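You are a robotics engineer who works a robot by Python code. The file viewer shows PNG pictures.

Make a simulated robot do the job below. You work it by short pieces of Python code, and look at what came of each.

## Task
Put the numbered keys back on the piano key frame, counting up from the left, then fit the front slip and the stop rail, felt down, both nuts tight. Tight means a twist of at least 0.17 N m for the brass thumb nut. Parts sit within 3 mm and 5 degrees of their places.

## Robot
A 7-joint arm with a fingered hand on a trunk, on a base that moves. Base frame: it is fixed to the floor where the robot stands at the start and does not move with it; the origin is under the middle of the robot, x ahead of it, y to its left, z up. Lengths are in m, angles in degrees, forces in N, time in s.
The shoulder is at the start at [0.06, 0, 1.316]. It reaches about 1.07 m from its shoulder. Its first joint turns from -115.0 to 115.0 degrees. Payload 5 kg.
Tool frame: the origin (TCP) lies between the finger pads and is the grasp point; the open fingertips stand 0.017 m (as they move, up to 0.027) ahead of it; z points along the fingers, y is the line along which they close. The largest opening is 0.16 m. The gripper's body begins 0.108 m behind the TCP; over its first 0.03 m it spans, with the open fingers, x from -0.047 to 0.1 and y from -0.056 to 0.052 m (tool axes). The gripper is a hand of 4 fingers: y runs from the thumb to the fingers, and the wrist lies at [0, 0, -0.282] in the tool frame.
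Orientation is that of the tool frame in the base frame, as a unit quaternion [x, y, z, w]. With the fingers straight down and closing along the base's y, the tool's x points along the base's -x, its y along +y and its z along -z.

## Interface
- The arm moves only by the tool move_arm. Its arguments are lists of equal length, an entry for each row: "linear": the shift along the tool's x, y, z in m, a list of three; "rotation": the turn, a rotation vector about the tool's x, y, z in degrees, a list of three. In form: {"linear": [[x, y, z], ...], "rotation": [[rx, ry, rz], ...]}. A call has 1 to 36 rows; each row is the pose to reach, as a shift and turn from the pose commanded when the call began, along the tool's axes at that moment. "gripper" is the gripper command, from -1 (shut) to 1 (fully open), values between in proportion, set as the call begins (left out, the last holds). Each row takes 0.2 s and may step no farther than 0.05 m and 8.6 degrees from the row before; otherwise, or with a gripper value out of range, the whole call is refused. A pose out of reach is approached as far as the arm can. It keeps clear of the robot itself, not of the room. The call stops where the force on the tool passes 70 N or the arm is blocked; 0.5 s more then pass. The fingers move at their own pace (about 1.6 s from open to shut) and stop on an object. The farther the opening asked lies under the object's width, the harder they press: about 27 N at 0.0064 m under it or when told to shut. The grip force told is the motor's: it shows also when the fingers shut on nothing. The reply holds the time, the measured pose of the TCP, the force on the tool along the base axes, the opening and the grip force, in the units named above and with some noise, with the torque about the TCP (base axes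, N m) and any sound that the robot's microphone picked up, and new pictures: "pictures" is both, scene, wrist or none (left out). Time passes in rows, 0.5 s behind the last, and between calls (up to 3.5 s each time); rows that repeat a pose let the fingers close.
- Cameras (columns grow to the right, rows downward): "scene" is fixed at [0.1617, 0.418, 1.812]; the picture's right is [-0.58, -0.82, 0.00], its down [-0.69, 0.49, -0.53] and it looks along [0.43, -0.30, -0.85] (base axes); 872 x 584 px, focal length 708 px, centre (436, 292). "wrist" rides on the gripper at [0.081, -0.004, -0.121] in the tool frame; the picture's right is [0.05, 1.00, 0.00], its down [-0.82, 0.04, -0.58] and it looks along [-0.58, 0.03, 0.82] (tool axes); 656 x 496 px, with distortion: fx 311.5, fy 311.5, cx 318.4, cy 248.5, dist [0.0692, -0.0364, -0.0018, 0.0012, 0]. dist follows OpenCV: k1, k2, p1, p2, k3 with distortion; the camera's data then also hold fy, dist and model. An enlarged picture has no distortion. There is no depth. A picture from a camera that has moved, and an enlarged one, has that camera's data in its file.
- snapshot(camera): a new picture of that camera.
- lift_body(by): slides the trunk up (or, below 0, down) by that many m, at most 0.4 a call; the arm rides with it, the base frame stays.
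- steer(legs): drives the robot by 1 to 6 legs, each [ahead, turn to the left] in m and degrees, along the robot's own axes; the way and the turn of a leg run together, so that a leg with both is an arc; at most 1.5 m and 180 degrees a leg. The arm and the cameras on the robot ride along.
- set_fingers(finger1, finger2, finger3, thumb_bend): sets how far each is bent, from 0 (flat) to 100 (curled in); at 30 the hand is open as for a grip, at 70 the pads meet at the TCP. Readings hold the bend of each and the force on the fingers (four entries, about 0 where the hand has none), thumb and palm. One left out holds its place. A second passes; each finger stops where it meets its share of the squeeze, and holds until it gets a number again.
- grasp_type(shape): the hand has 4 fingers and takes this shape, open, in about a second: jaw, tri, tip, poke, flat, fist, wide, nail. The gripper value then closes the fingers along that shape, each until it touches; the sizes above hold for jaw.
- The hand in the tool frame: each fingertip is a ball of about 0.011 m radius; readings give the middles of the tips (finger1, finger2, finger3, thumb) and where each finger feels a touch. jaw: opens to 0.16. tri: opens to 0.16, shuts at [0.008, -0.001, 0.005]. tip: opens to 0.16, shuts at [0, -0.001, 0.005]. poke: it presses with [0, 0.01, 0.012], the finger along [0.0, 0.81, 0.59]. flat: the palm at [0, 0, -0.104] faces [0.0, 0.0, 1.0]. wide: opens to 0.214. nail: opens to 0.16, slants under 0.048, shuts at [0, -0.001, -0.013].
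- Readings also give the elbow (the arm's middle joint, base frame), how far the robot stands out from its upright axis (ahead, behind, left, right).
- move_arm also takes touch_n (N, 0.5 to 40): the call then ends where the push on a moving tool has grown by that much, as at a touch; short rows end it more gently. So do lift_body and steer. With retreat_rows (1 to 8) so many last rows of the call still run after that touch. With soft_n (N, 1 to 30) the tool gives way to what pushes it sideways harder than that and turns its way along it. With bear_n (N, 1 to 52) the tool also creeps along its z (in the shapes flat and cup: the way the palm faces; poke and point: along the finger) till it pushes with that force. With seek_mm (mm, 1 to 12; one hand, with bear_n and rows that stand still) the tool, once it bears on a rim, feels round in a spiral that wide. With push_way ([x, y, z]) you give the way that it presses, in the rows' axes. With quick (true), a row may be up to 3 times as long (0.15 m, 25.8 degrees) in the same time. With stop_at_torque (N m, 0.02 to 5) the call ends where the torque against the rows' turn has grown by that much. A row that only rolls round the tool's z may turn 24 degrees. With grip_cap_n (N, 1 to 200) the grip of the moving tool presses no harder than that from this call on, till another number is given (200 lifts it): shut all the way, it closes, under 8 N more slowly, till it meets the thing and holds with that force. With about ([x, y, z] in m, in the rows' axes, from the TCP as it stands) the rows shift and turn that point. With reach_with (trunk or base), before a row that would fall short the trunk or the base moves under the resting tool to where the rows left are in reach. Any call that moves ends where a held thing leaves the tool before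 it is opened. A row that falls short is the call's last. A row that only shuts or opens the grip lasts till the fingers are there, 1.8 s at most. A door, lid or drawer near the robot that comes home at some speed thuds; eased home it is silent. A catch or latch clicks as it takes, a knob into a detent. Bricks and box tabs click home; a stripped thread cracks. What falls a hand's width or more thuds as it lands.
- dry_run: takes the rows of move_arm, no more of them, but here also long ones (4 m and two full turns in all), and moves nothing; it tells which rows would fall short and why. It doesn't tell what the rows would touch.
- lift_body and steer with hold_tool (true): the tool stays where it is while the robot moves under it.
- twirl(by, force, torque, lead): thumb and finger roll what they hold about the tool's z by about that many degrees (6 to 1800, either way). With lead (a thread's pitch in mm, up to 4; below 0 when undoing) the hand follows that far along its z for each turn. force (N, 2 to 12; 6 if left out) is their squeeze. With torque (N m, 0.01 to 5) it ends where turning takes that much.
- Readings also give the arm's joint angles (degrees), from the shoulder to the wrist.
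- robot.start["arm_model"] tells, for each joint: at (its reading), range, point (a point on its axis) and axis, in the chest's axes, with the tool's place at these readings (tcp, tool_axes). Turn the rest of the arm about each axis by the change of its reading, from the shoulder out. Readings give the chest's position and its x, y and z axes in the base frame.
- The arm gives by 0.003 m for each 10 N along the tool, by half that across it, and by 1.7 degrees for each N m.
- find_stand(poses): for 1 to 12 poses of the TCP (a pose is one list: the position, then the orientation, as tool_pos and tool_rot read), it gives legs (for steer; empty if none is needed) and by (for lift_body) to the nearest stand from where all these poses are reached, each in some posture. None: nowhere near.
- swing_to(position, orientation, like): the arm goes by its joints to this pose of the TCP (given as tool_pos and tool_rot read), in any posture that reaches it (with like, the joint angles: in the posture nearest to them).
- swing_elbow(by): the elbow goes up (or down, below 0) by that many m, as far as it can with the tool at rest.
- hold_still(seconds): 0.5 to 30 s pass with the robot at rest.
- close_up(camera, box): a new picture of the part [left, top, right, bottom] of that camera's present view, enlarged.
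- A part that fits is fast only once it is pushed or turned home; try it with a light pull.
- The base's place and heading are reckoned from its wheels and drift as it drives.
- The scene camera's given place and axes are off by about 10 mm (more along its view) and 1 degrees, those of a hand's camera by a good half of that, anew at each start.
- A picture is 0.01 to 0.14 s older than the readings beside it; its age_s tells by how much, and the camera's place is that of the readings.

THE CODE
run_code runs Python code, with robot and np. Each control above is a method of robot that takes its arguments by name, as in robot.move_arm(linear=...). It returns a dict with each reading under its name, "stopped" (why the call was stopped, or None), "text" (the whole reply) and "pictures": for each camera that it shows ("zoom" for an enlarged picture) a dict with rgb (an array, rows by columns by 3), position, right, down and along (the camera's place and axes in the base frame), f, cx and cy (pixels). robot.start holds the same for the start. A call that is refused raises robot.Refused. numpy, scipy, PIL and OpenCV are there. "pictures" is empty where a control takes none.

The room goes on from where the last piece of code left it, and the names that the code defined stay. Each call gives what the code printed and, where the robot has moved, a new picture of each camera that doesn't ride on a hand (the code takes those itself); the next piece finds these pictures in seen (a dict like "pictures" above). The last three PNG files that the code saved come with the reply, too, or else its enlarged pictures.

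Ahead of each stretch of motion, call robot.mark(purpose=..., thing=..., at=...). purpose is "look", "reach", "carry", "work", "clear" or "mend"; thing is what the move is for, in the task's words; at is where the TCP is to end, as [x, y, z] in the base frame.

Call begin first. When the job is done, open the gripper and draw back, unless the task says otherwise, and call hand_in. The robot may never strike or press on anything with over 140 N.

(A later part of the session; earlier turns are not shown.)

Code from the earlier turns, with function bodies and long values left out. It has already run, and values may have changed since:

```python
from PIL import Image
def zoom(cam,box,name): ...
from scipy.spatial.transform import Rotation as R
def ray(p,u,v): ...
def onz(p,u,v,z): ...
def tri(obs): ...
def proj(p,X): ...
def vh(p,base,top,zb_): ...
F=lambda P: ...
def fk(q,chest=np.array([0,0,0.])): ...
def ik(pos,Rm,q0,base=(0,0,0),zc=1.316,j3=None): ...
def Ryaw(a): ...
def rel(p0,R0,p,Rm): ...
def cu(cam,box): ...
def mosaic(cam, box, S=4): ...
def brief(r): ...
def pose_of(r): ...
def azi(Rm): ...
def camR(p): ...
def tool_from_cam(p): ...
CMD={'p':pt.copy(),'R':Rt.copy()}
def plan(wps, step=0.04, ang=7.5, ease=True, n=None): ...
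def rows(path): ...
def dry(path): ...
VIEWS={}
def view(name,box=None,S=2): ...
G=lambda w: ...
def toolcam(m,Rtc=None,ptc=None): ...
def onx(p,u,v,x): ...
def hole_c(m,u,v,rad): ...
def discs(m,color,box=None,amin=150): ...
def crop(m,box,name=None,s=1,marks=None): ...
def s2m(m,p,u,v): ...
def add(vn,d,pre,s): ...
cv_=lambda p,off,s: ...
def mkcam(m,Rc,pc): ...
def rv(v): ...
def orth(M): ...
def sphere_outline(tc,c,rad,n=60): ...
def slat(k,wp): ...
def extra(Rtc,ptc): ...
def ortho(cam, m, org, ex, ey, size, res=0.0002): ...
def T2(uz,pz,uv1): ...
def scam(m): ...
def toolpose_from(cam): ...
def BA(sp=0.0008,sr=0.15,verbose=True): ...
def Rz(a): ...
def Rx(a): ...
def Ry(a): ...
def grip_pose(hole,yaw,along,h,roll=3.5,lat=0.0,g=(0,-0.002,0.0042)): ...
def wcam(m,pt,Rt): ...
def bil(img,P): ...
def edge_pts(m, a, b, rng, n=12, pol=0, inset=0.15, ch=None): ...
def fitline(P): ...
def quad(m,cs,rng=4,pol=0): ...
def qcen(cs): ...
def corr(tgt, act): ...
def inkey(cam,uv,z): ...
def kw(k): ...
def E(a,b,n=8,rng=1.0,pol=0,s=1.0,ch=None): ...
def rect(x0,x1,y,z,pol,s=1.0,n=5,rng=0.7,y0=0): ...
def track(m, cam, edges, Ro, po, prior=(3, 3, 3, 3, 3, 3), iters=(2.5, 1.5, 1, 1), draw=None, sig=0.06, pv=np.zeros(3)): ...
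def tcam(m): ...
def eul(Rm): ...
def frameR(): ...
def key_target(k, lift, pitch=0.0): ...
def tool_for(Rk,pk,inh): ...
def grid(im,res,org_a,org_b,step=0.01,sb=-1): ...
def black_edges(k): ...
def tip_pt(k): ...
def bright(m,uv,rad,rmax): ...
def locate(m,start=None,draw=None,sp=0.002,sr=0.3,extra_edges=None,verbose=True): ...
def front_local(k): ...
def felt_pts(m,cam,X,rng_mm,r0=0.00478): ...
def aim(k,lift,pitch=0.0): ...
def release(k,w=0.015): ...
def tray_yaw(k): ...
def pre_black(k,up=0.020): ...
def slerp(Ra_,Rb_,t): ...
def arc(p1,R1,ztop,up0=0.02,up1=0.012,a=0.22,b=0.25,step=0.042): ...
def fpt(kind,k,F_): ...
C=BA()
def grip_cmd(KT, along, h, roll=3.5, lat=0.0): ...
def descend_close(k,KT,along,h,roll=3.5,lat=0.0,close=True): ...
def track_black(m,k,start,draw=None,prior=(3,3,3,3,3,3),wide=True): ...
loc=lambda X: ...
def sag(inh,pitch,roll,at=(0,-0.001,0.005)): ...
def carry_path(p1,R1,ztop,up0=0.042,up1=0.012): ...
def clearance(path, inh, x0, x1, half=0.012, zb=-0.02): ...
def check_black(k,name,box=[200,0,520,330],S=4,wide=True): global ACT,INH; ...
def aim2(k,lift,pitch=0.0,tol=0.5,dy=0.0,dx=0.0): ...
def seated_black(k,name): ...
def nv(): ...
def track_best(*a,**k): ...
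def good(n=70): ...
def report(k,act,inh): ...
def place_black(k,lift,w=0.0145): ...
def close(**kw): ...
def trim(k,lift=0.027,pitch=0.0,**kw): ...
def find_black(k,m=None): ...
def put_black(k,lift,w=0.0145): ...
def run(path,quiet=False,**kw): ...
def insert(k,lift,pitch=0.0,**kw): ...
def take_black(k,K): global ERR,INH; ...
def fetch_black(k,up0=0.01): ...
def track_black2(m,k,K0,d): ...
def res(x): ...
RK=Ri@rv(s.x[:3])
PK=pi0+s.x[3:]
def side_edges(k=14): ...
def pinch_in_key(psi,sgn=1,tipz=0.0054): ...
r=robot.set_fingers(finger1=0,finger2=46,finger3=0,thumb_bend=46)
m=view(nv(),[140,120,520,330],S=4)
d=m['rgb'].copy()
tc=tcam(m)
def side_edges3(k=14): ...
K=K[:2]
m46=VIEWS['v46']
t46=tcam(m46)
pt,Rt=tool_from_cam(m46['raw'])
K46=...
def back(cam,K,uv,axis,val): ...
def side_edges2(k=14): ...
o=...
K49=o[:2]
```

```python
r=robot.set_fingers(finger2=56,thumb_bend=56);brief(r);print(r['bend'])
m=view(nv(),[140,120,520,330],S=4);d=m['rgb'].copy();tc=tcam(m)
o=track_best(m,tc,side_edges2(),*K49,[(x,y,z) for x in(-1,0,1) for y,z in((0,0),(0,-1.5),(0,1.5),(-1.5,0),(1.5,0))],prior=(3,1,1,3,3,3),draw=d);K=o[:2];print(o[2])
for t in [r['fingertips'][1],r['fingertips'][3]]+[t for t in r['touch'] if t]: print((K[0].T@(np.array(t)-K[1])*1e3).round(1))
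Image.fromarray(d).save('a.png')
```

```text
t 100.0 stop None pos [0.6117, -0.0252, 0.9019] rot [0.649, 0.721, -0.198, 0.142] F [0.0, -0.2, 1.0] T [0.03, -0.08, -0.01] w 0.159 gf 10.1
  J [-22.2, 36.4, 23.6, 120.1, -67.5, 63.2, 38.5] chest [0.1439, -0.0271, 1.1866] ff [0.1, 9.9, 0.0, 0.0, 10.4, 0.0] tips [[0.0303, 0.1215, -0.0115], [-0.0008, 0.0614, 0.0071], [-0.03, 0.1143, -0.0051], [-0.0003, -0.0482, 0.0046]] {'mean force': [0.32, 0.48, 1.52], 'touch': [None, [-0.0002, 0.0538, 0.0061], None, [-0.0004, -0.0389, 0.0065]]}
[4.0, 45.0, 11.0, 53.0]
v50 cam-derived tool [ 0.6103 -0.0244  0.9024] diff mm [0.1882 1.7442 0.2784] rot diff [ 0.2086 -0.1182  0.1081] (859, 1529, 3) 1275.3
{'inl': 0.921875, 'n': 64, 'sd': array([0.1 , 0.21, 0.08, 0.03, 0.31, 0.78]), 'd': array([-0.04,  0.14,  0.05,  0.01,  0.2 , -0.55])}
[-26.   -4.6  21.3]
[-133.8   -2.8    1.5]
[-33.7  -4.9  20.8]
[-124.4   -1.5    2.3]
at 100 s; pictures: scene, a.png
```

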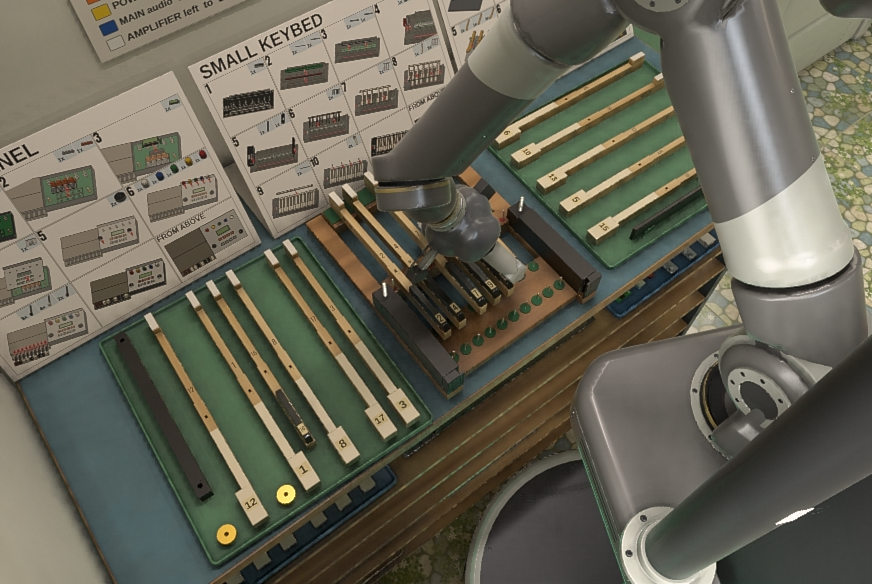

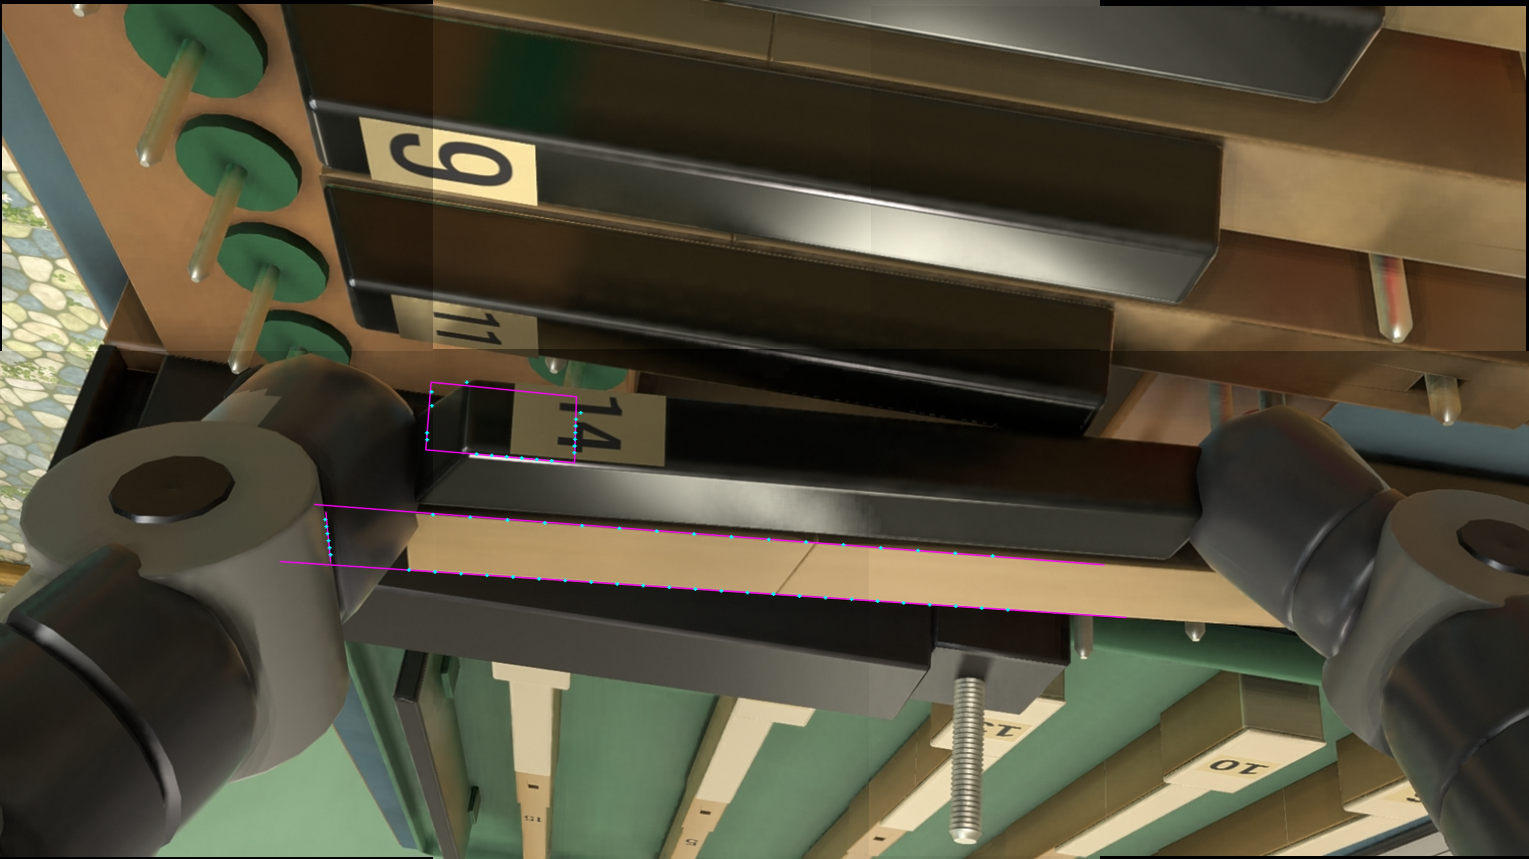

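```python
import inspect
m=view(nv(),[100,0,560,400],S=3);d=m['rgb'].copy()
st=(K49[0],K49[1]+K49[0]@np.array([0.010,0,0]))
offs=[(x,y,z) for x in (-4,-2,0,2,4) for y in (-1.5,0,1.5) for z in (-1.5,0,1.5)]
Rb,pb,inf=track_best(m,tcam(m),side_edges2(),*st,offs,draw=d,prior=(3,2,2,3,3,3),iters=(1.5,1,1))
print(inf,pb*1e3,Rb)
for t in ((-0.0008,0.0614,0.0071),(-0.0003,-0.0482,0.0046),(0,0.0538,0.0061),(0,-0.0389,0.0065)): print((Rb.T@(np.array(t)-pb)*1e3).round(1))
Image.fromarray(d).save('a.png')
s=mosaic('scene',[380,130,700,400],S=4);Image.fromarray(s['rgb']).save('b.png')
```

```text
v51 cam-derived tool [ 0.6103 -0.0244  0.9024] diff mm [0.1882 1.7442 0.2784] rot diff [ 0.2086 -0.1182  0.1081] (1225, 1395, 3) 967.4
{'inl': 0.8571428571428571, 'n': 84, 'sd': array([0.08, 0.07, 0.04, 0.02, 0.07, 0.14]), 'd': array([ 0.  ,  0.01,  0.  , -0.  ,  0.01, -0.02])} [-12.9829  93.9842  15.6281] [[-0.1219  0.5494  0.8266]
 [ 0.9876 -0.0159  0.1563]
 [ 0.099   0.8354 -0.5406]]
[-34.5   0.1   9.6]
[-143.1    0.    -5.8]
[-42.2  -0.2   9.6]
[-133.7    1.6   -5.1]
at 100 s; pictures: a.png, b.png
```

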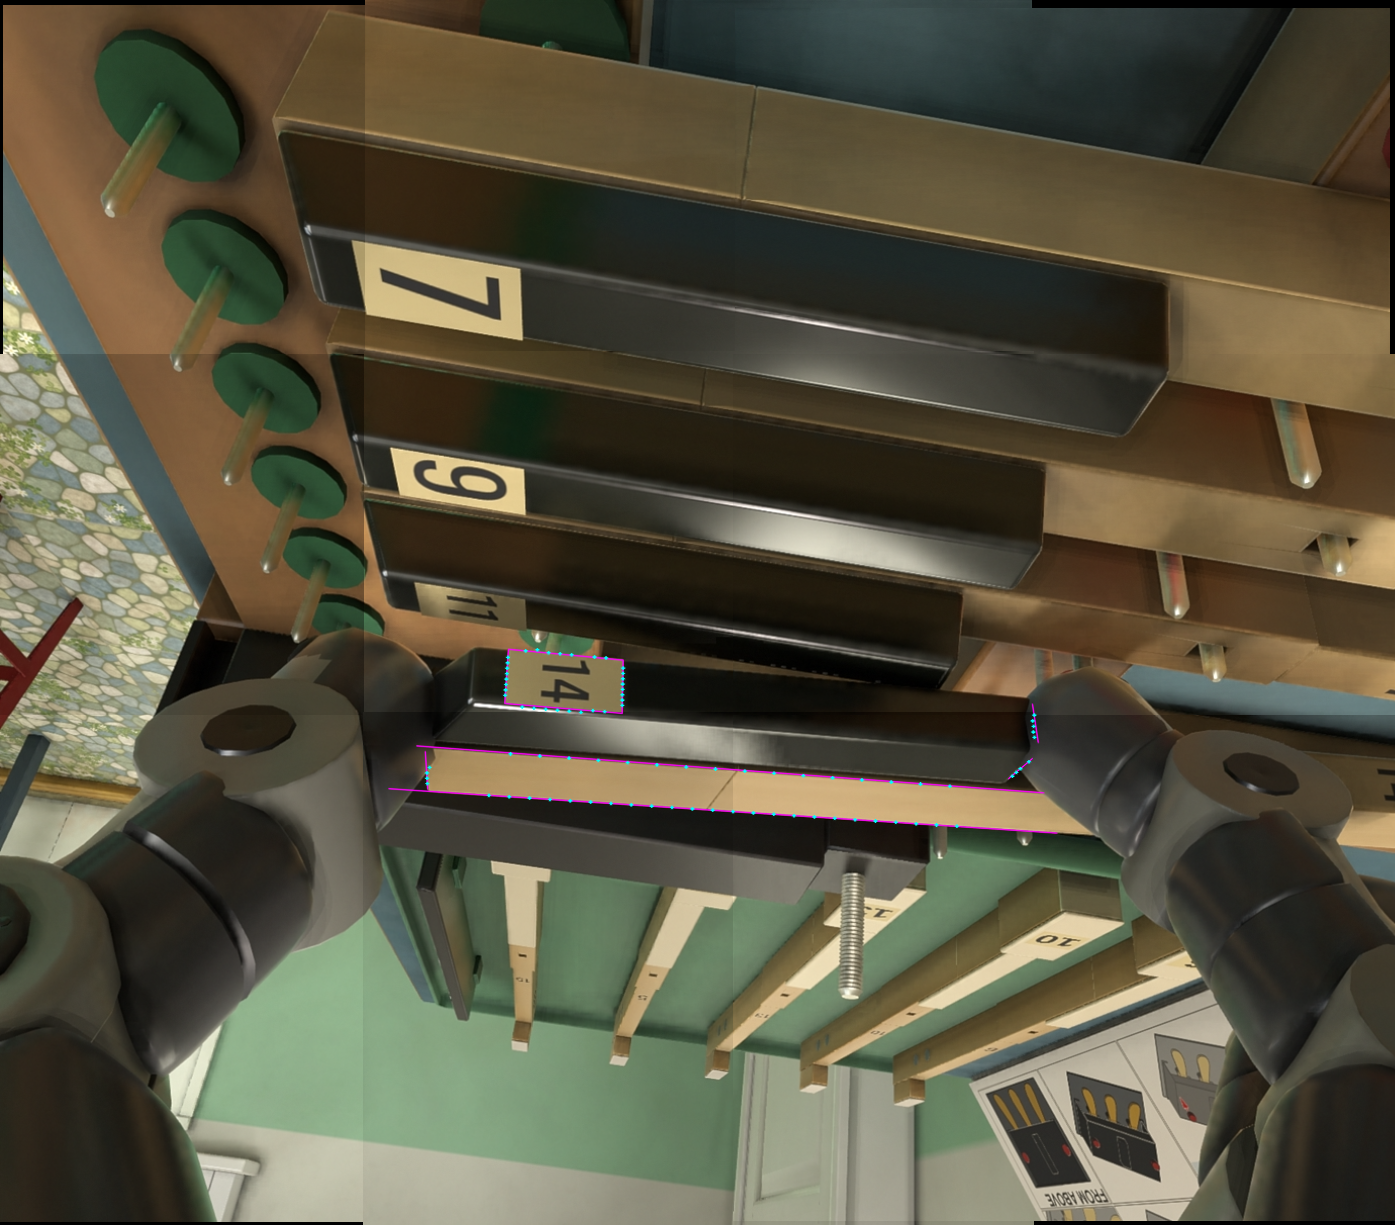

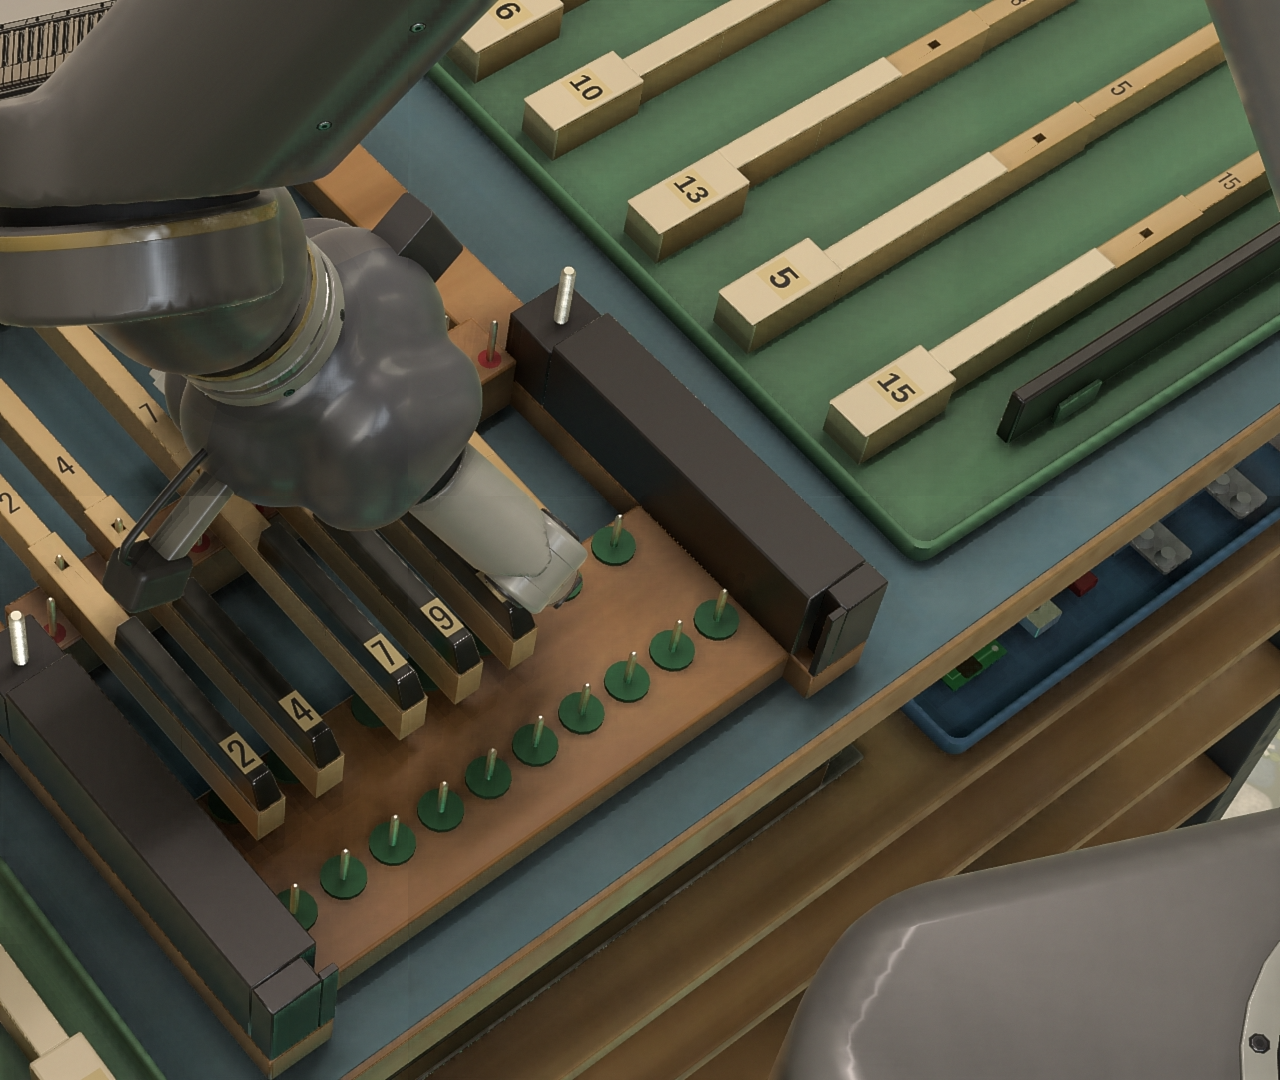

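```python
INH=(Rb,pb);INH14=(Rb.copy(),pb.copy())
ph,Rh=tool_for(*key_target(14,0.03),INH);print(ph,Rh,np.degrees(R.from_matrix(Rh@CMD['R'].T).as_rotvec()))
robot.mark(purpose='mend',thing='key 14',at=[float(x) for x in ph])
p0,R0=CMD['p'].copy(),CMD['R'].copy()
r=run([(p0+[0,0,z],R0) for z in (0.003,0.009,0.018,0.028,0.036,0.040)])
brief(r)
m=view(nv(),[100,0,560,400],S=3);d=m['rgb'].copy()
Rb,pb,inf=track_best(m,tcam(m),side_edges2(),*INH,[(0,0,0),(0,1,0),(0,-1,0),(0,0,1),(0,0,-1)],draw=d,prior=(3,2,2,3,3,3),iters=(1.5,1,1))
print(inf,pb*1e3,eul(INH[0].T@Rb))
Image.fromarray(d).save('a.png')
```

```text
[ 0.5971 -0.0657  0.9096] [[-0.1378  0.9876  0.0748]
 [ 0.5456  0.0127  0.838 ]
 [ 0.8266  0.1563 -0.5406]] [85.4865 -8.4657 -0.8001]
t 101.5 cmd [ 0.6101 -0.0261  0.9422] 97.61 rows 6 pos [0.6109, -0.0252, 0.9418] F [0.2, 0.0, -0.6] T [0.03, 0.06, 0.01] w 0.159 ff [0.1, 10.1, 0.0, 0.0, 9.9, 0.0] J7 32.4 {}
t 101.5 stop None pos [0.6109, -0.0252, 0.9418] rot [0.649, 0.721, -0.201, 0.139] F [0.2, 0.0, -0.6] T [0.03, 0.06, 0.01] w 0.159 gf 10.3
  J [-20.9, 31.2, 25.1, 120.4, -64.3, 66.7, 32.4] chest [0.1439, -0.0272, 1.1866] ff [0.1, 10.1, 0.0, 0.0, 9.9, 0.0] tips [[0.0298, 0.1234, -0.0127], [-0.0008, 0.0614, 0.0071], [-0.03, 0.1143, -0.0051], [-0.0001, -0.048, 0.0038]] {'touch': [None, [0.0006, 0.0556, 0.0064], None, [-0.0012, -0.0385, 0.0047]], "joints allow a turn about the tool's z of": [250.0, -210.0]}
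v52 cam-derived tool [ 0.6108 -0.0261  0.9423] diff mm [ 0.7376 -0.006   0.1816] rot diff [0.242  0.0942 0.1996] (1225, 1395, 3) 967.4
{'inl': 0.8070175438596491, 'n': 57, 'sd': array([0.18, 0.09, 0.1 , 0.03, 0.14, 0.12]), 'd': array([ 0.75,  0.06, -0.01, -0.02,  0.1 , -0.04])} [-11.8336  94.7676  17.2144] [-2.9746 -0.2871  1.0635]
at 102 s; pictures: scene, a.png
```

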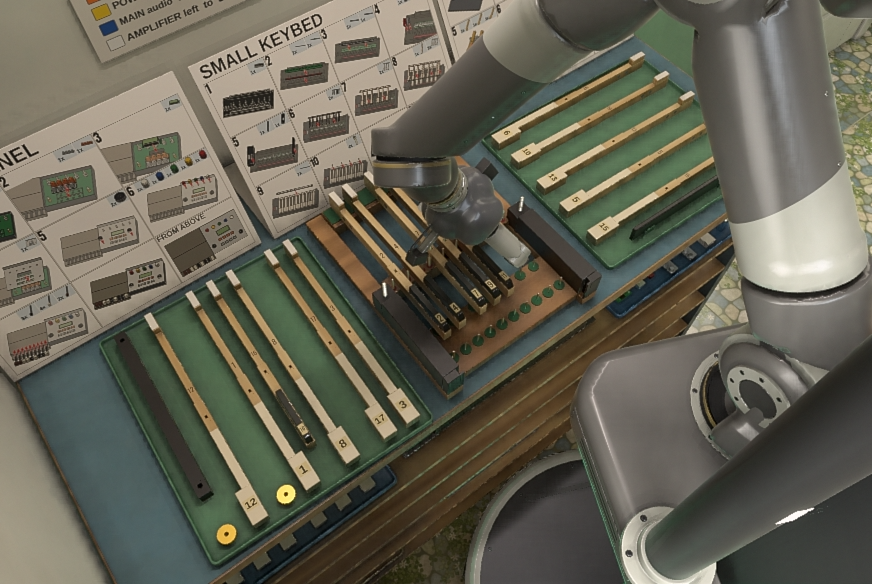

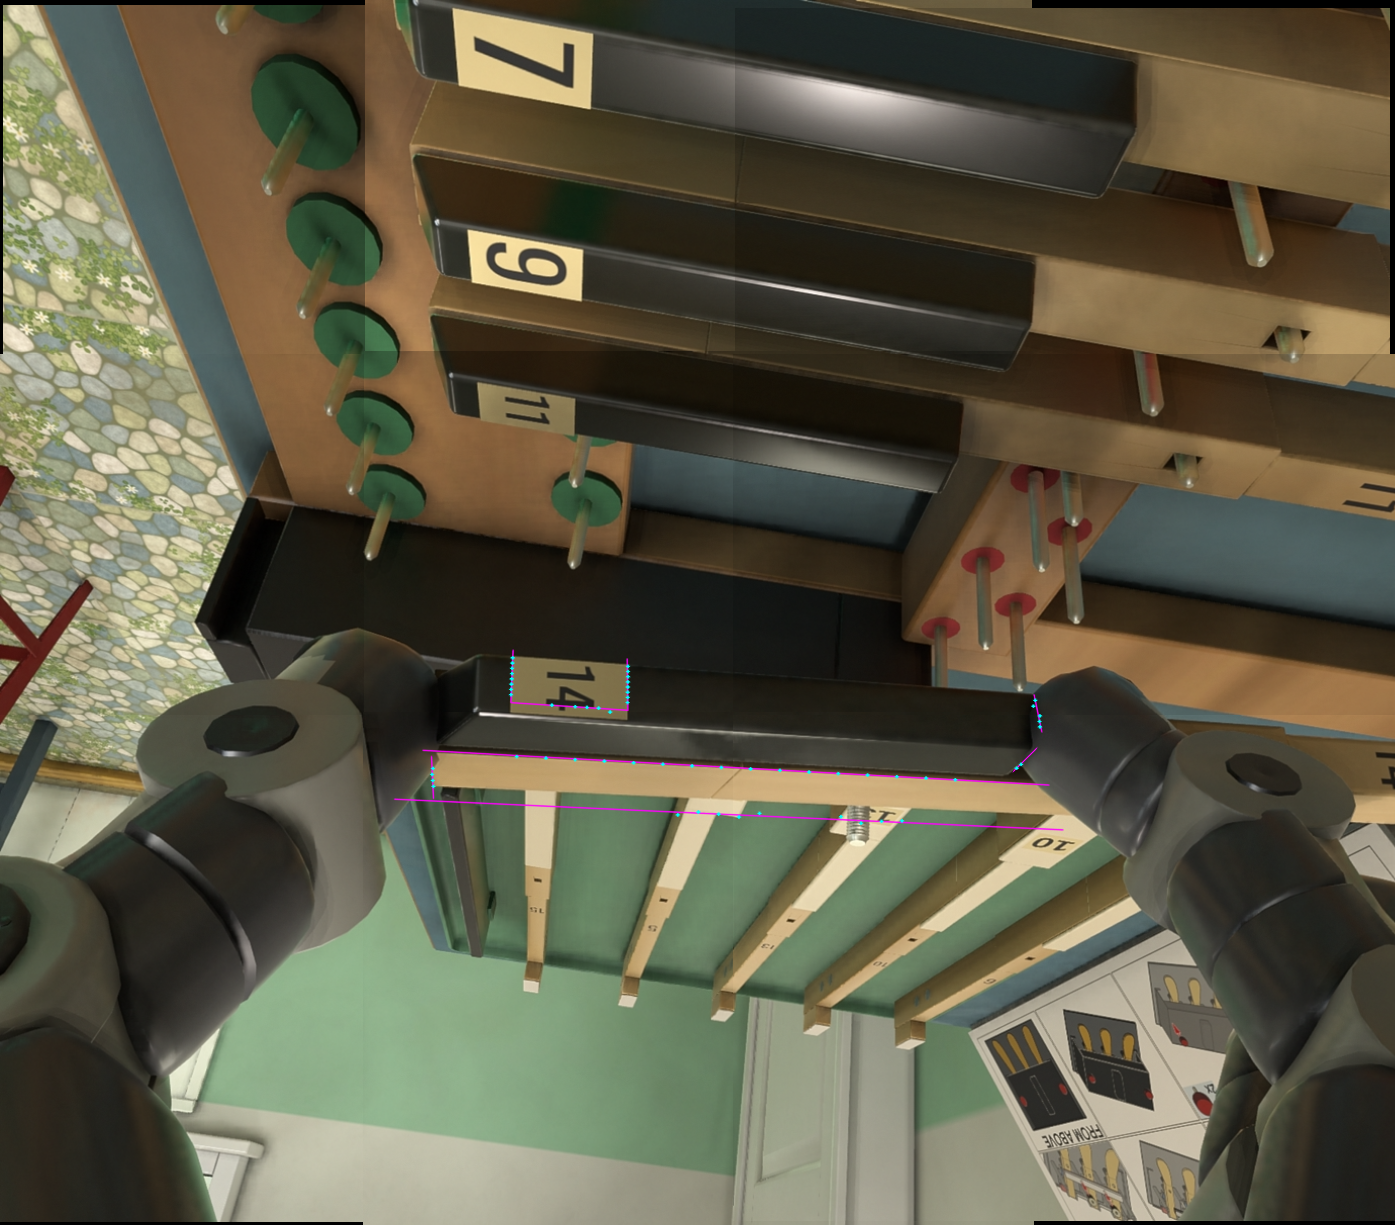

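```python
ax=np.array([-42.2,-0.2,9.6])-np.array([-133.7,1.6,-5.1]);ax/=np.linalg.norm(ax);pvt=np.array([-42.2,-0.2,9.6])*1e-3
def swing(K,a):
    dR=rv(ax*np.radians(a));Rn=K[0]@dR;return Rn,K[1]+K[0]@pvt-Rn@pvt
def fit14(m,K,edges,angs,draw=None):
    best=None
    for a in angs:
        Rb,pb,inf=track(m,tcam(m),edges,*swing(K,a),prior=(3,2,2,2,2,2),iters=(1.5,1,1),pv=np.array([-0.085,0,0.002]))
        s=inf['inl']*inf['n']
        if best is None or s>best[0]: best=(s,Rb,pb,a)
    Rb,pb,inf=track(m,tcam(m),edges,best[1],best[2],prior=(3,2,2,2,2,2),iters=(1,1),pv=np.array([-0.085,0,0.002]),draw=draw)
    print('start',best[3],inf,pb*1e3,eul(INH14[0].T@Rb));return Rb,pb
d=m['rgb'].copy();K=fit14(m,INH14,side_edges2(),range(-30,31,3),d);Image.fromarray(d[500:1000]).save('a.png')
Rk=CMD['R']@K[0];pk=CMD['p']+CMD['R']@K[1];print(eul(frameR().T@Rk),loc(pk),loc(pk+Rk@[0.182,0,0.013]),loc(pk+Rk@[0.182,0.005,-0.02]))
```

```text
start 6 {'inl': 0.9036144578313253, 'n': 83, 'sd': array([0.07, 0.07, 0.04, 0.02, 0.04, 0.11]), 'd': array([-0.,  0.,  0., -0., -0.,  0.])} [-11.4889  94.6199  17.5232] [4.5786 0.0432 1.2828]
[-81.2801   9.0746  -6.2071] [ 26.  -47.7  66.9] [206.3 -54.4  40.1] [201.3 -85.9  30.3]
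at 102 s; pictures: a.png
```

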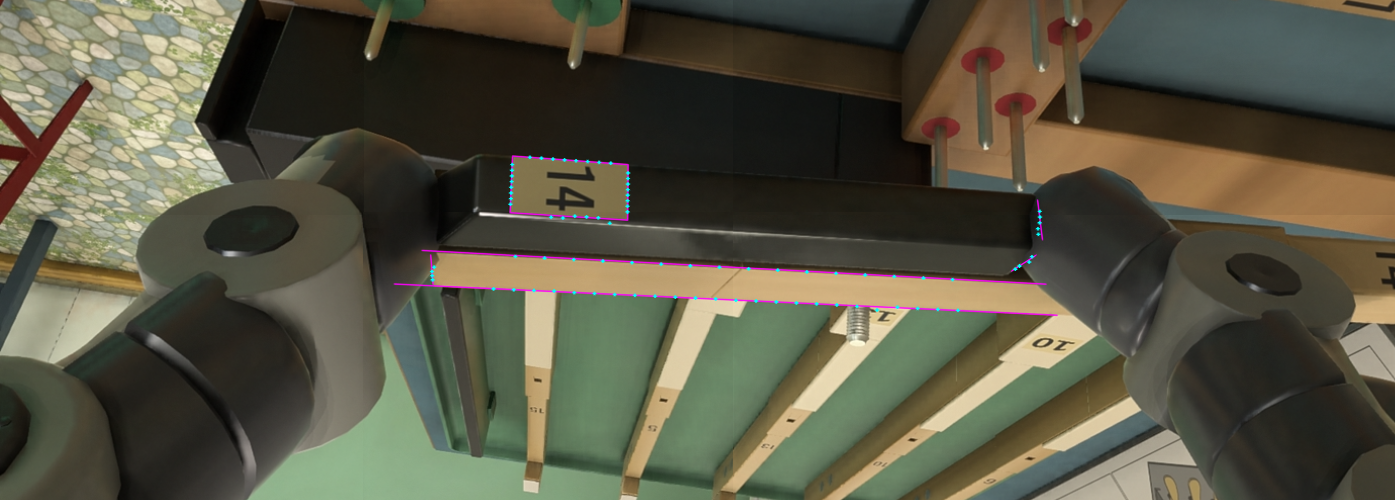

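```python
K1=K
Kexp=swing(INH14,0.5)
ph,Rh=tool_for(*key_target(14,0.034),Kexp);ph=ph-[-0.0004,0.0013,-0.0008]
p0,R0=CMD['p'].copy(),CMD['R'].copy()
path=plan([(p0+(ph-p0)*0.5+[0,0,0.012],slerp(R0,Rh,0.55)),(p0+(ph-p0)*0.92+[0,0,0.008],slerp(R0,Rh,0.95)),(ph,Rh)],ang=6.5)
dry(path)
Rf=frameR();O=C['F'][:3]
kp=np.array([[x,y,z] for x in(-133,-96,0,90,182) for y in(-6,6) for z in(-20,0)]+[[182,y,13] for y in(-5,5)])*1e-3
for i,(p,Rm) in enumerate(path):
    Kk=swing(INH14,4.6*np.cos(np.pi/2*(i+1)/len(path)))
    P=np.array([loc(p+Rm@(Kk[1]+Kk[0]@q)) for q in kp])
    print(i,loc(p),'front z',P[:8,2].min(),'hole z',P[8:12,2].min(),'back z',P[16:,2].min(),'y',P[16:,1].max(),P[16:,1].min(),'f3',loc(p+Rm@[-0.03,0.114,-0.005]),'thumb',loc(p+Rm@[0,-0.048,0.004]))
print(slat(11,0.0236),slat(14,0.0236))
```

```text
15 every row is in reach
fingertips at the last pose, as now bent (base frame): [[0.715, -0.059, 0.966], [0.66, -0.06, 0.921], [0.714, -0.085, 0.91], [0.551, -0.063, 0.905]]
0 [-68.3 -35.1  87. ] front z 72.0 hole z 58.0 back z 31.4 y -52.0 -86.5 f3 [ 48.  -54.2  93. ] thumb [-116.2  -39.3   88. ]
1 [-69.1 -37.6  86.9] front z 69.6 hole z 56.0 back z 30.2 y -49.8 -84.5 f3 [ 47.1 -57.5  92.4] thumb [-117.1  -41.8   86.8]
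2 [-70.  -40.2  86.8] front z 67.4 hole z 54.3 back z 29.6 y -47.9 -82.4 f3 [ 46.1 -60.8  91.7] thumb [-118.   -44.3   85.5]
3 [-70.9 -42.9  86.6] front z 65.3 hole z 53.0 back z 29.7 y -46.5 -80.4 f3 [ 45.1 -64.1  90.9] thumb [-118.9  -46.7   84.2]
4 [-71.9 -45.7  86.3] front z 63.4 hole z 52.0 back z 30.3 y -45.6 -78.5 f3 [ 44.1 -67.4  89.9] thumb [-119.8  -49.1   82.9]
5 [-72.8 -48.5  86. ] front z 61.7 hole z 51.3 back z 31.6 y -45.2 -76.7 f3 [ 43.  -70.7  88.8] thumb [-120.7  -51.4   81.5]
6 [-73.8 -51.3  85.6] front z 60.3 hole z 51.0 back z 33.3 y -45.3 -75.2 f3 [ 42.  -73.9  87.6] thumb [-121.6  -53.7   80.1]
7 [-74.8 -54.2  85.1] front z 59.1 hole z 51.0 back z 35.6 y -46.0 -73.9 f3 [ 41.  -77.1  86.3] thumb [-122.5  -55.9   78.8]
8 [-75.7 -57.1  84.2] front z 57.7 hole z 50.9 back z 37.9 y -47.2 -72.9 f3 [ 40.  -80.2  84.5] thumb [-123.4  -58.    77.1]
9 [-76.7 -59.9  82.5] front z 55.8 hole z 50.3 back z 39.9 y -49.0 -72.2 f3 [ 39.  -83.1  81.9] thumb [-124.2  -59.9   74.6]
10 [-77.7 -62.9  79.9] front z 53.3 hole z 49.2 back z 41.4 y -51.5 -71.9 f3 [ 38.  -86.1  78.4] thumb [-125.1  -62.    71.4]
11 [-78.8 -66.1  76.2] front z 50.0 hole z 47.3 back z 42.1 y -54.8 -72.2 f3 [ 36.9 -89.2  73.8] thumb [-126.1  -64.2   67.2]
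12 [-80.  -69.7  71.4] front z 45.9 hole z 44.5 back z 41.9 y -59.1 -73.4 f3 [ 35.7 -92.6  68.1] thumb [-127.2  -66.7   62. ]
13 [-81.  -72.7  64.7] front z 39.8 hole z 39.4 back z 38.6 y -62.4 -75.1 f3 [ 34.7 -95.5  60.8] thumb [-128.1  -68.9   55.1]
14 [-81.5 -74.2  59.3] front z 34.8 hole z 34.7 back z 34.7 y -64.2 -76.4 f3 [ 34.2 -96.9  55.2] thumb [-128.6  -70.1   49.6]
-0.02697142857142856 -0.06844
at 102 s; pictures: scene
```

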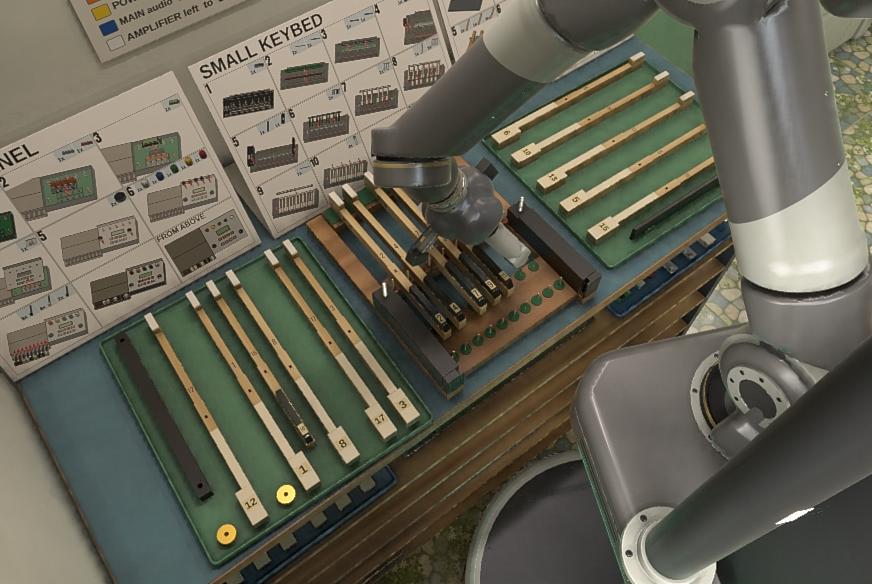

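```python
robot.mark(purpose='mend',thing='key 14',at=[float(x) for x in ph])
r=run(path);brief(r)
m=view(nv(),[100,0,560,400],S=3);d=m['rgb'].copy()
K=fit14(m,INH14,side_edges2(),range(-12,13,3),d)
Image.fromarray(d).save('a.png')
s=mosaic('scene',[380,130,700,400],S=4);Image.fromarray(s['rgb']).save('b.png')
```

```text
t 105.0 cmd [ 0.5975 -0.067   0.9145] 103.93 rows 15 pos [0.5972, -0.0661, 0.9142] F [-0.7, 1.1, -0.5] T [-0.02, 0.05, -0.02] w 0.1585 ff [0.0, 9.7, 0.0, 0.0, 9.8, 0.1] J7 -48.7 {}
t 105.0 stop None pos [0.5972, -0.0661, 0.9142] rot [0.591, 0.65, 0.381, -0.288] F [-0.7, 1.1, -0.5] T [-0.02, 0.05, -0.02] w 0.1585 gf 10.0
  J [59.4, 68.6, 56.8, 118.1, -19.7, 53.6, -48.7] chest [0.1438, -0.0272, 1.1868] ff [0.0, 9.7, 0.0, 0.0, 9.8, 0.1] tips [[0.0298, 0.1234, -0.0127], [-0.0008, 0.0614, 0.0071], [-0.03, 0.1143, -0.0051], [-0.0003, -0.0462, 0.0039]] {'touch': [None, [0.0003, 0.0546, 0.006], None, [-0.0014, -0.0368, 0.0053]], "joints allow a turn about the tool's z of": [340.0, -150.0]}
v53 cam-derived tool [ 0.5981 -0.0643  0.9125] diff mm [ 0.559   2.6841 -1.981 ] rot diff [ 0.2501 -0.0104 -0.0585] (1225, 1395, 3) 967.4
start 3 {'inl': 0.8620689655172413, 'n': 87, 'sd': array([0.06, 0.07, 0.04, 0.02, 0.03, 0.08]), 'd': array([ 0.01, -0.01, -0.01, -0.  , -0.01,  0.02])} [-12.2862  94.6064  18.8323] [ 5.5294 -0.7358  1.2166]
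at 105 s; pictures: scene, a.png, b.png
```

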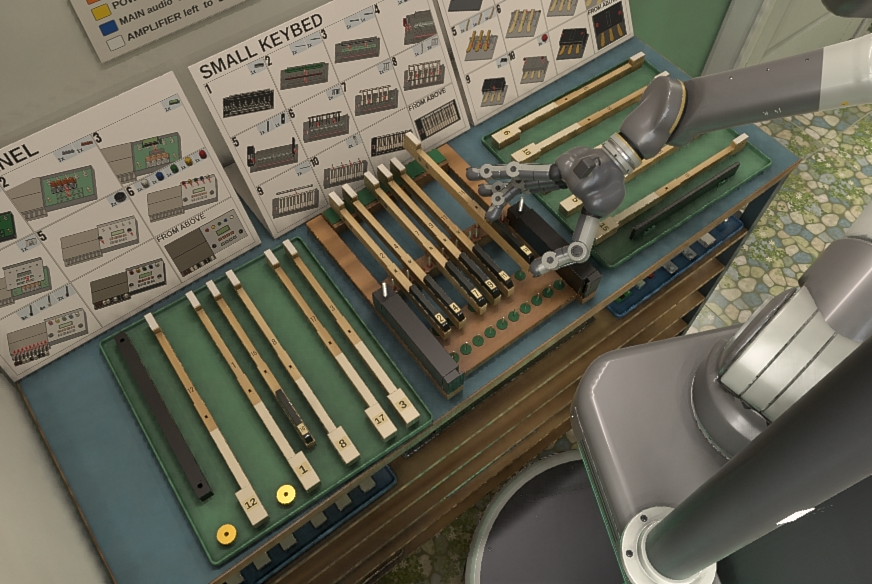

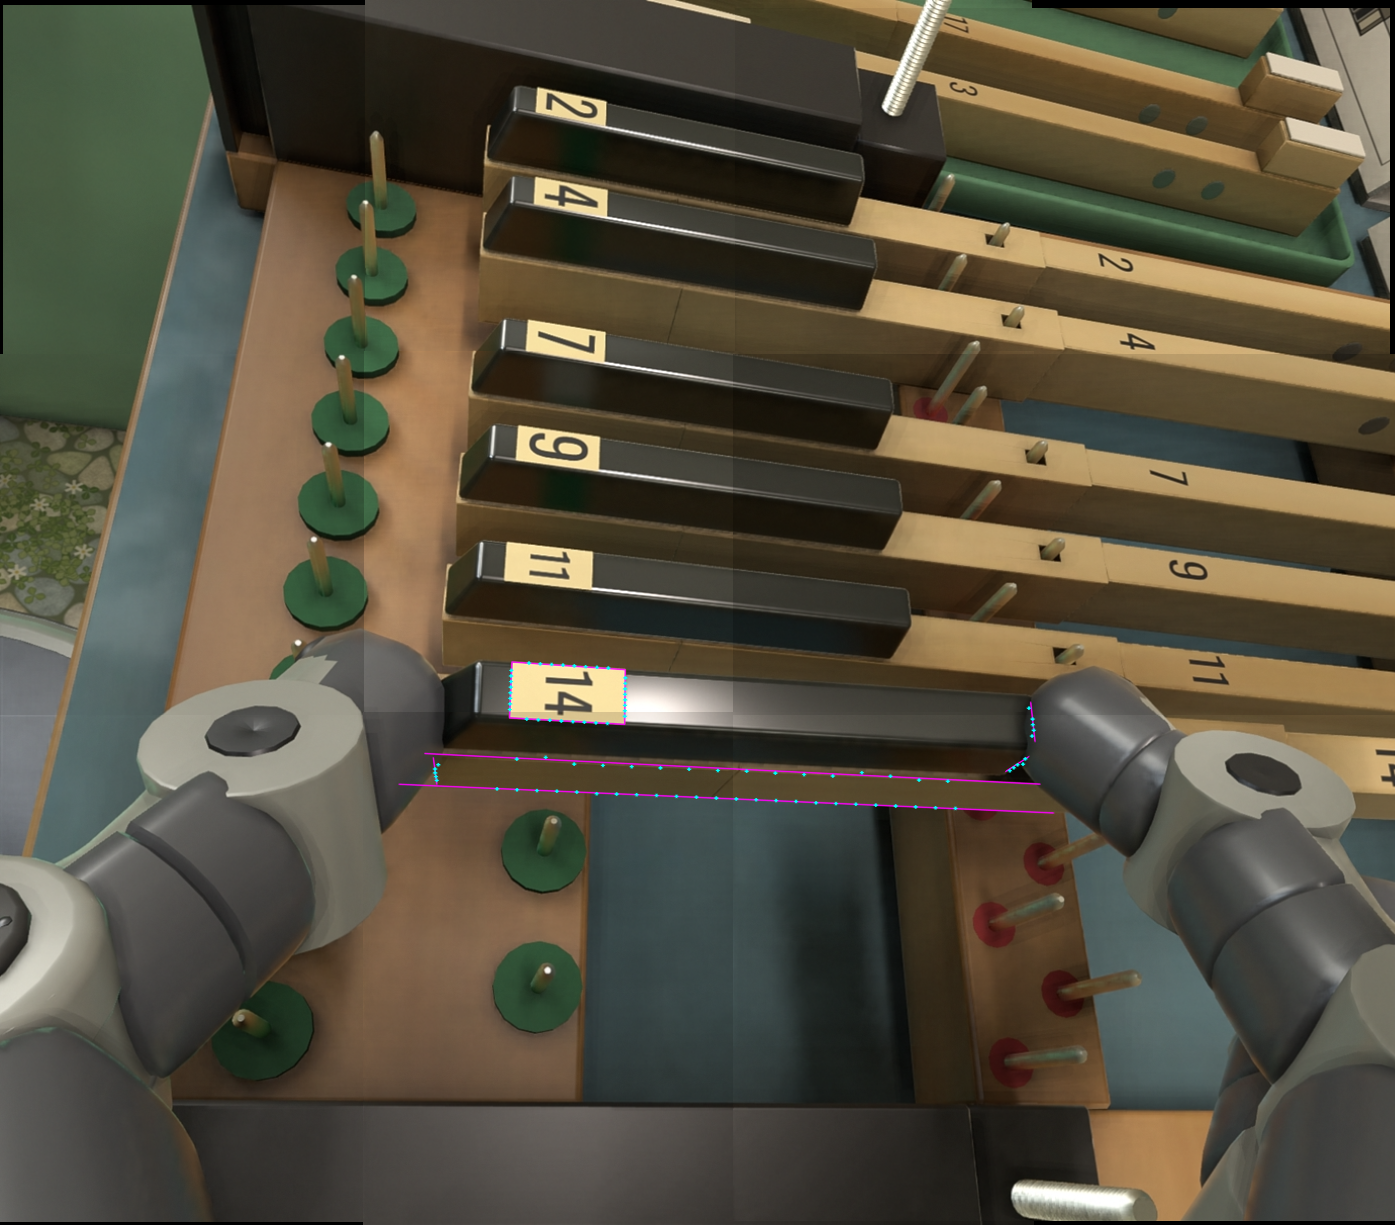

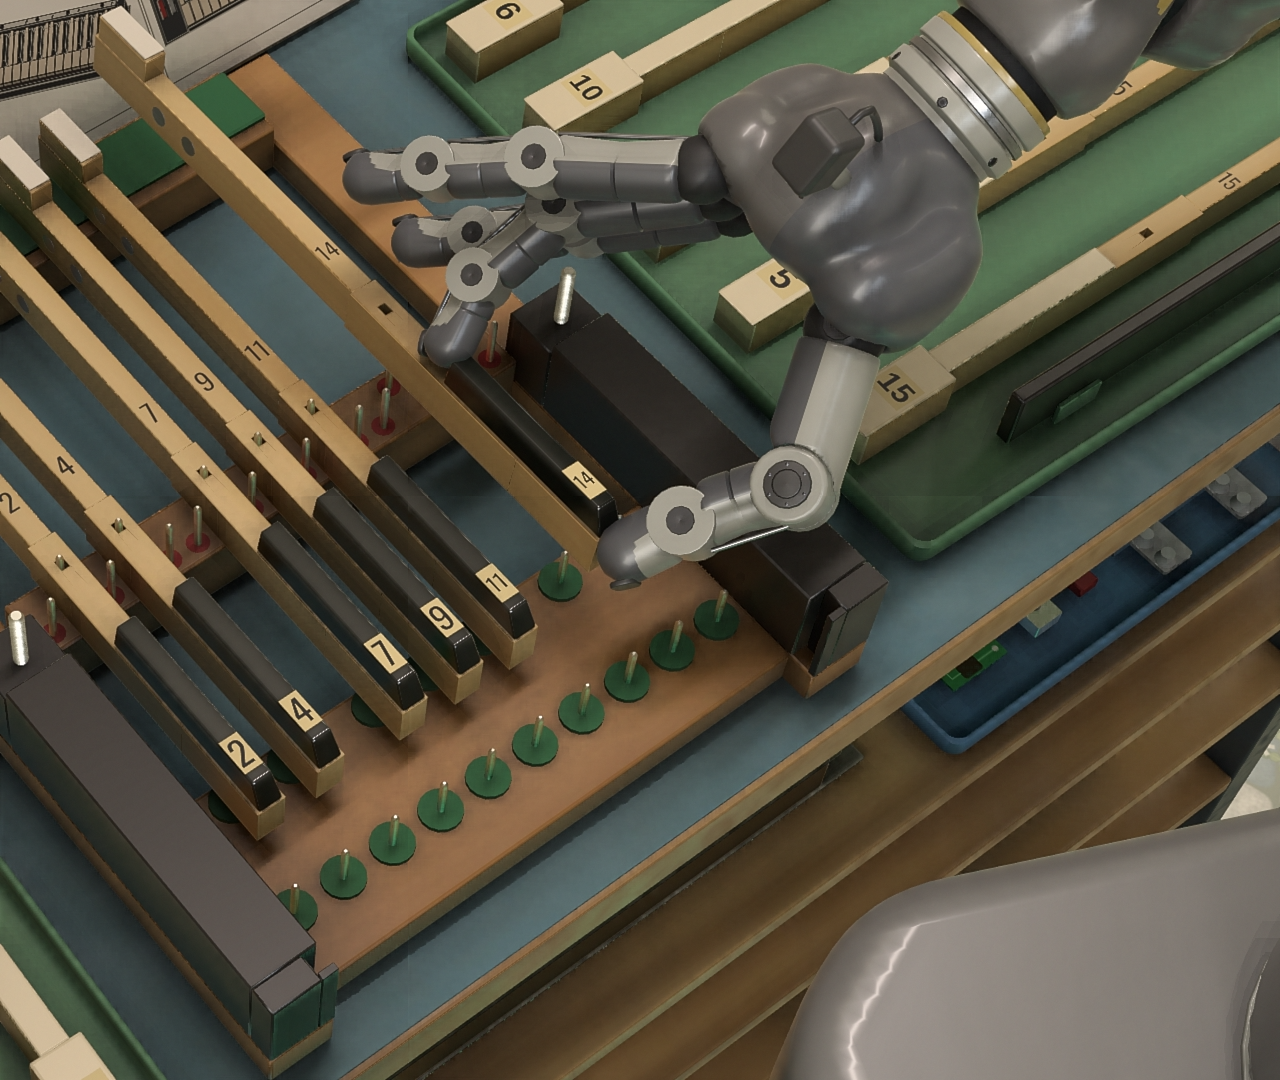

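```python
d=m['rgb'].copy()
st=tool_from_cam(m['raw']);st=(CMD['p']+np.array([0,0.002,-0.0012]),CMD['R'])
ACT=locate(m,start=st,draw=d);report(14,ACT,K)
print((ACT[0]-CMD['p'])*1e3,eul(ACT[1]@CMD['R'].T))
# seated keys as a second reference
def moved(edges,Rk,pk): return [(Rk@e[0]+pk,Rk@e[1]+pk)+tuple(e[2:]) for e in edges]
def seated_edges(ks):
    out=[]
    for k in ks:
        Rk,pk=key_target(k,0.0)
        out+=moved(rect(2.58,-2.61,2.02,0,0,rng=0.6,n=3,s=2)+rect(-107.0,-123.15,4.14,12.23,0,2,rng=0.7),Rk,pk-O)
    return out
Rw,pw,inf=track(m,tcam(m),seated_edges([2,4,7,9,11]),ACT[1].T,ACT[1].T@(O-ACT[0]),draw=d);print(inf)
A2=(O-Rw.T@pw,Rw.T);report(14,A2,K)
Image.fromarray(d).save('a.png')
s=mosaic('scene',[390,120,560,290],S=6);ds=s['rgb'].copy()
w=kw(14)/2
e14=rect(2.58,-2.61,2.02,0,-1,rng=0.6)+rect(-107.0,-123.15,4.14,12.23,0,1.5,rng=0.8)+[E((10,w,-20),(-125,w,-20),14,1.0),E((175,5.15,-20),(20,5.15,-20),14,1.0),E((150,-5.15,0),(20,-5.15,0),14,1.0),E((150,5.15,0),(20,5.15,0),14,0.7,0,2)]
Rk=ACT[1]@K[0];pk=ACT[0]+ACT[1]@K[1]
Rs_,ps_,inf=track(s,scam(s),e14,Rk,pk,draw=ds,sig=0.15,prior=(1,1,1,1,1,0.5));print(inf)
report(14,(np.zeros(3),np.eye(3)),(Rs_,ps_))
Image.fromarray(ds).save('b.png')
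```

```text
locate: tips 5 felts 5 tip rms 0.78 felt mean,rms -0.51 0.51 d [ 0.37  0.07 -0.19] [0.42 2.02 0.83] sd [0.11 0.22 0.07] [0.26 0.16 0.48]
>>> key 14 hole bottom vs pin [ 1.96  7.2  33.38] front vs pin [ 1.98  5.37 32.1 ] roll,pitch,yaw [ 5.41 -0.67  0.95]
[ 0.4155  4.0245 -0.3691] [ 0.3678  0.0668 -0.1887]
{'inl': 0.9173553719008265, 'n': 121, 'sd': array([0.06, 0.06, 0.04, 0.05, 0.14, 0.14]), 'd': array([ 0.23,  0.27, -0.57,  0.52,  0.89, -1.01])}
>>> key 14 hole bottom vs pin [ 1.88  6.63 34.72] front vs pin [ 1.94  3.69 32.94] roll,pitch,yaw [ 5.17 -0.92  1.53]
{'inl': 0.9479166666666666, 'n': 96, 'sd': array([0.23, 0.1 , 0.07, 0.29, 0.33, 0.49]), 'd': array([ 0.13,  0.31, -0.51, -0.25, -1.15,  0.1 ])}
>>> key 14 hole bottom vs pin [ 1.63  6.09 33.37] front vs pin [ 1.63  5.19 32.77] roll,pitch,yaw [ 5.54 -0.31  0.47]
at 105 s; pictures: a.png, b.png
```

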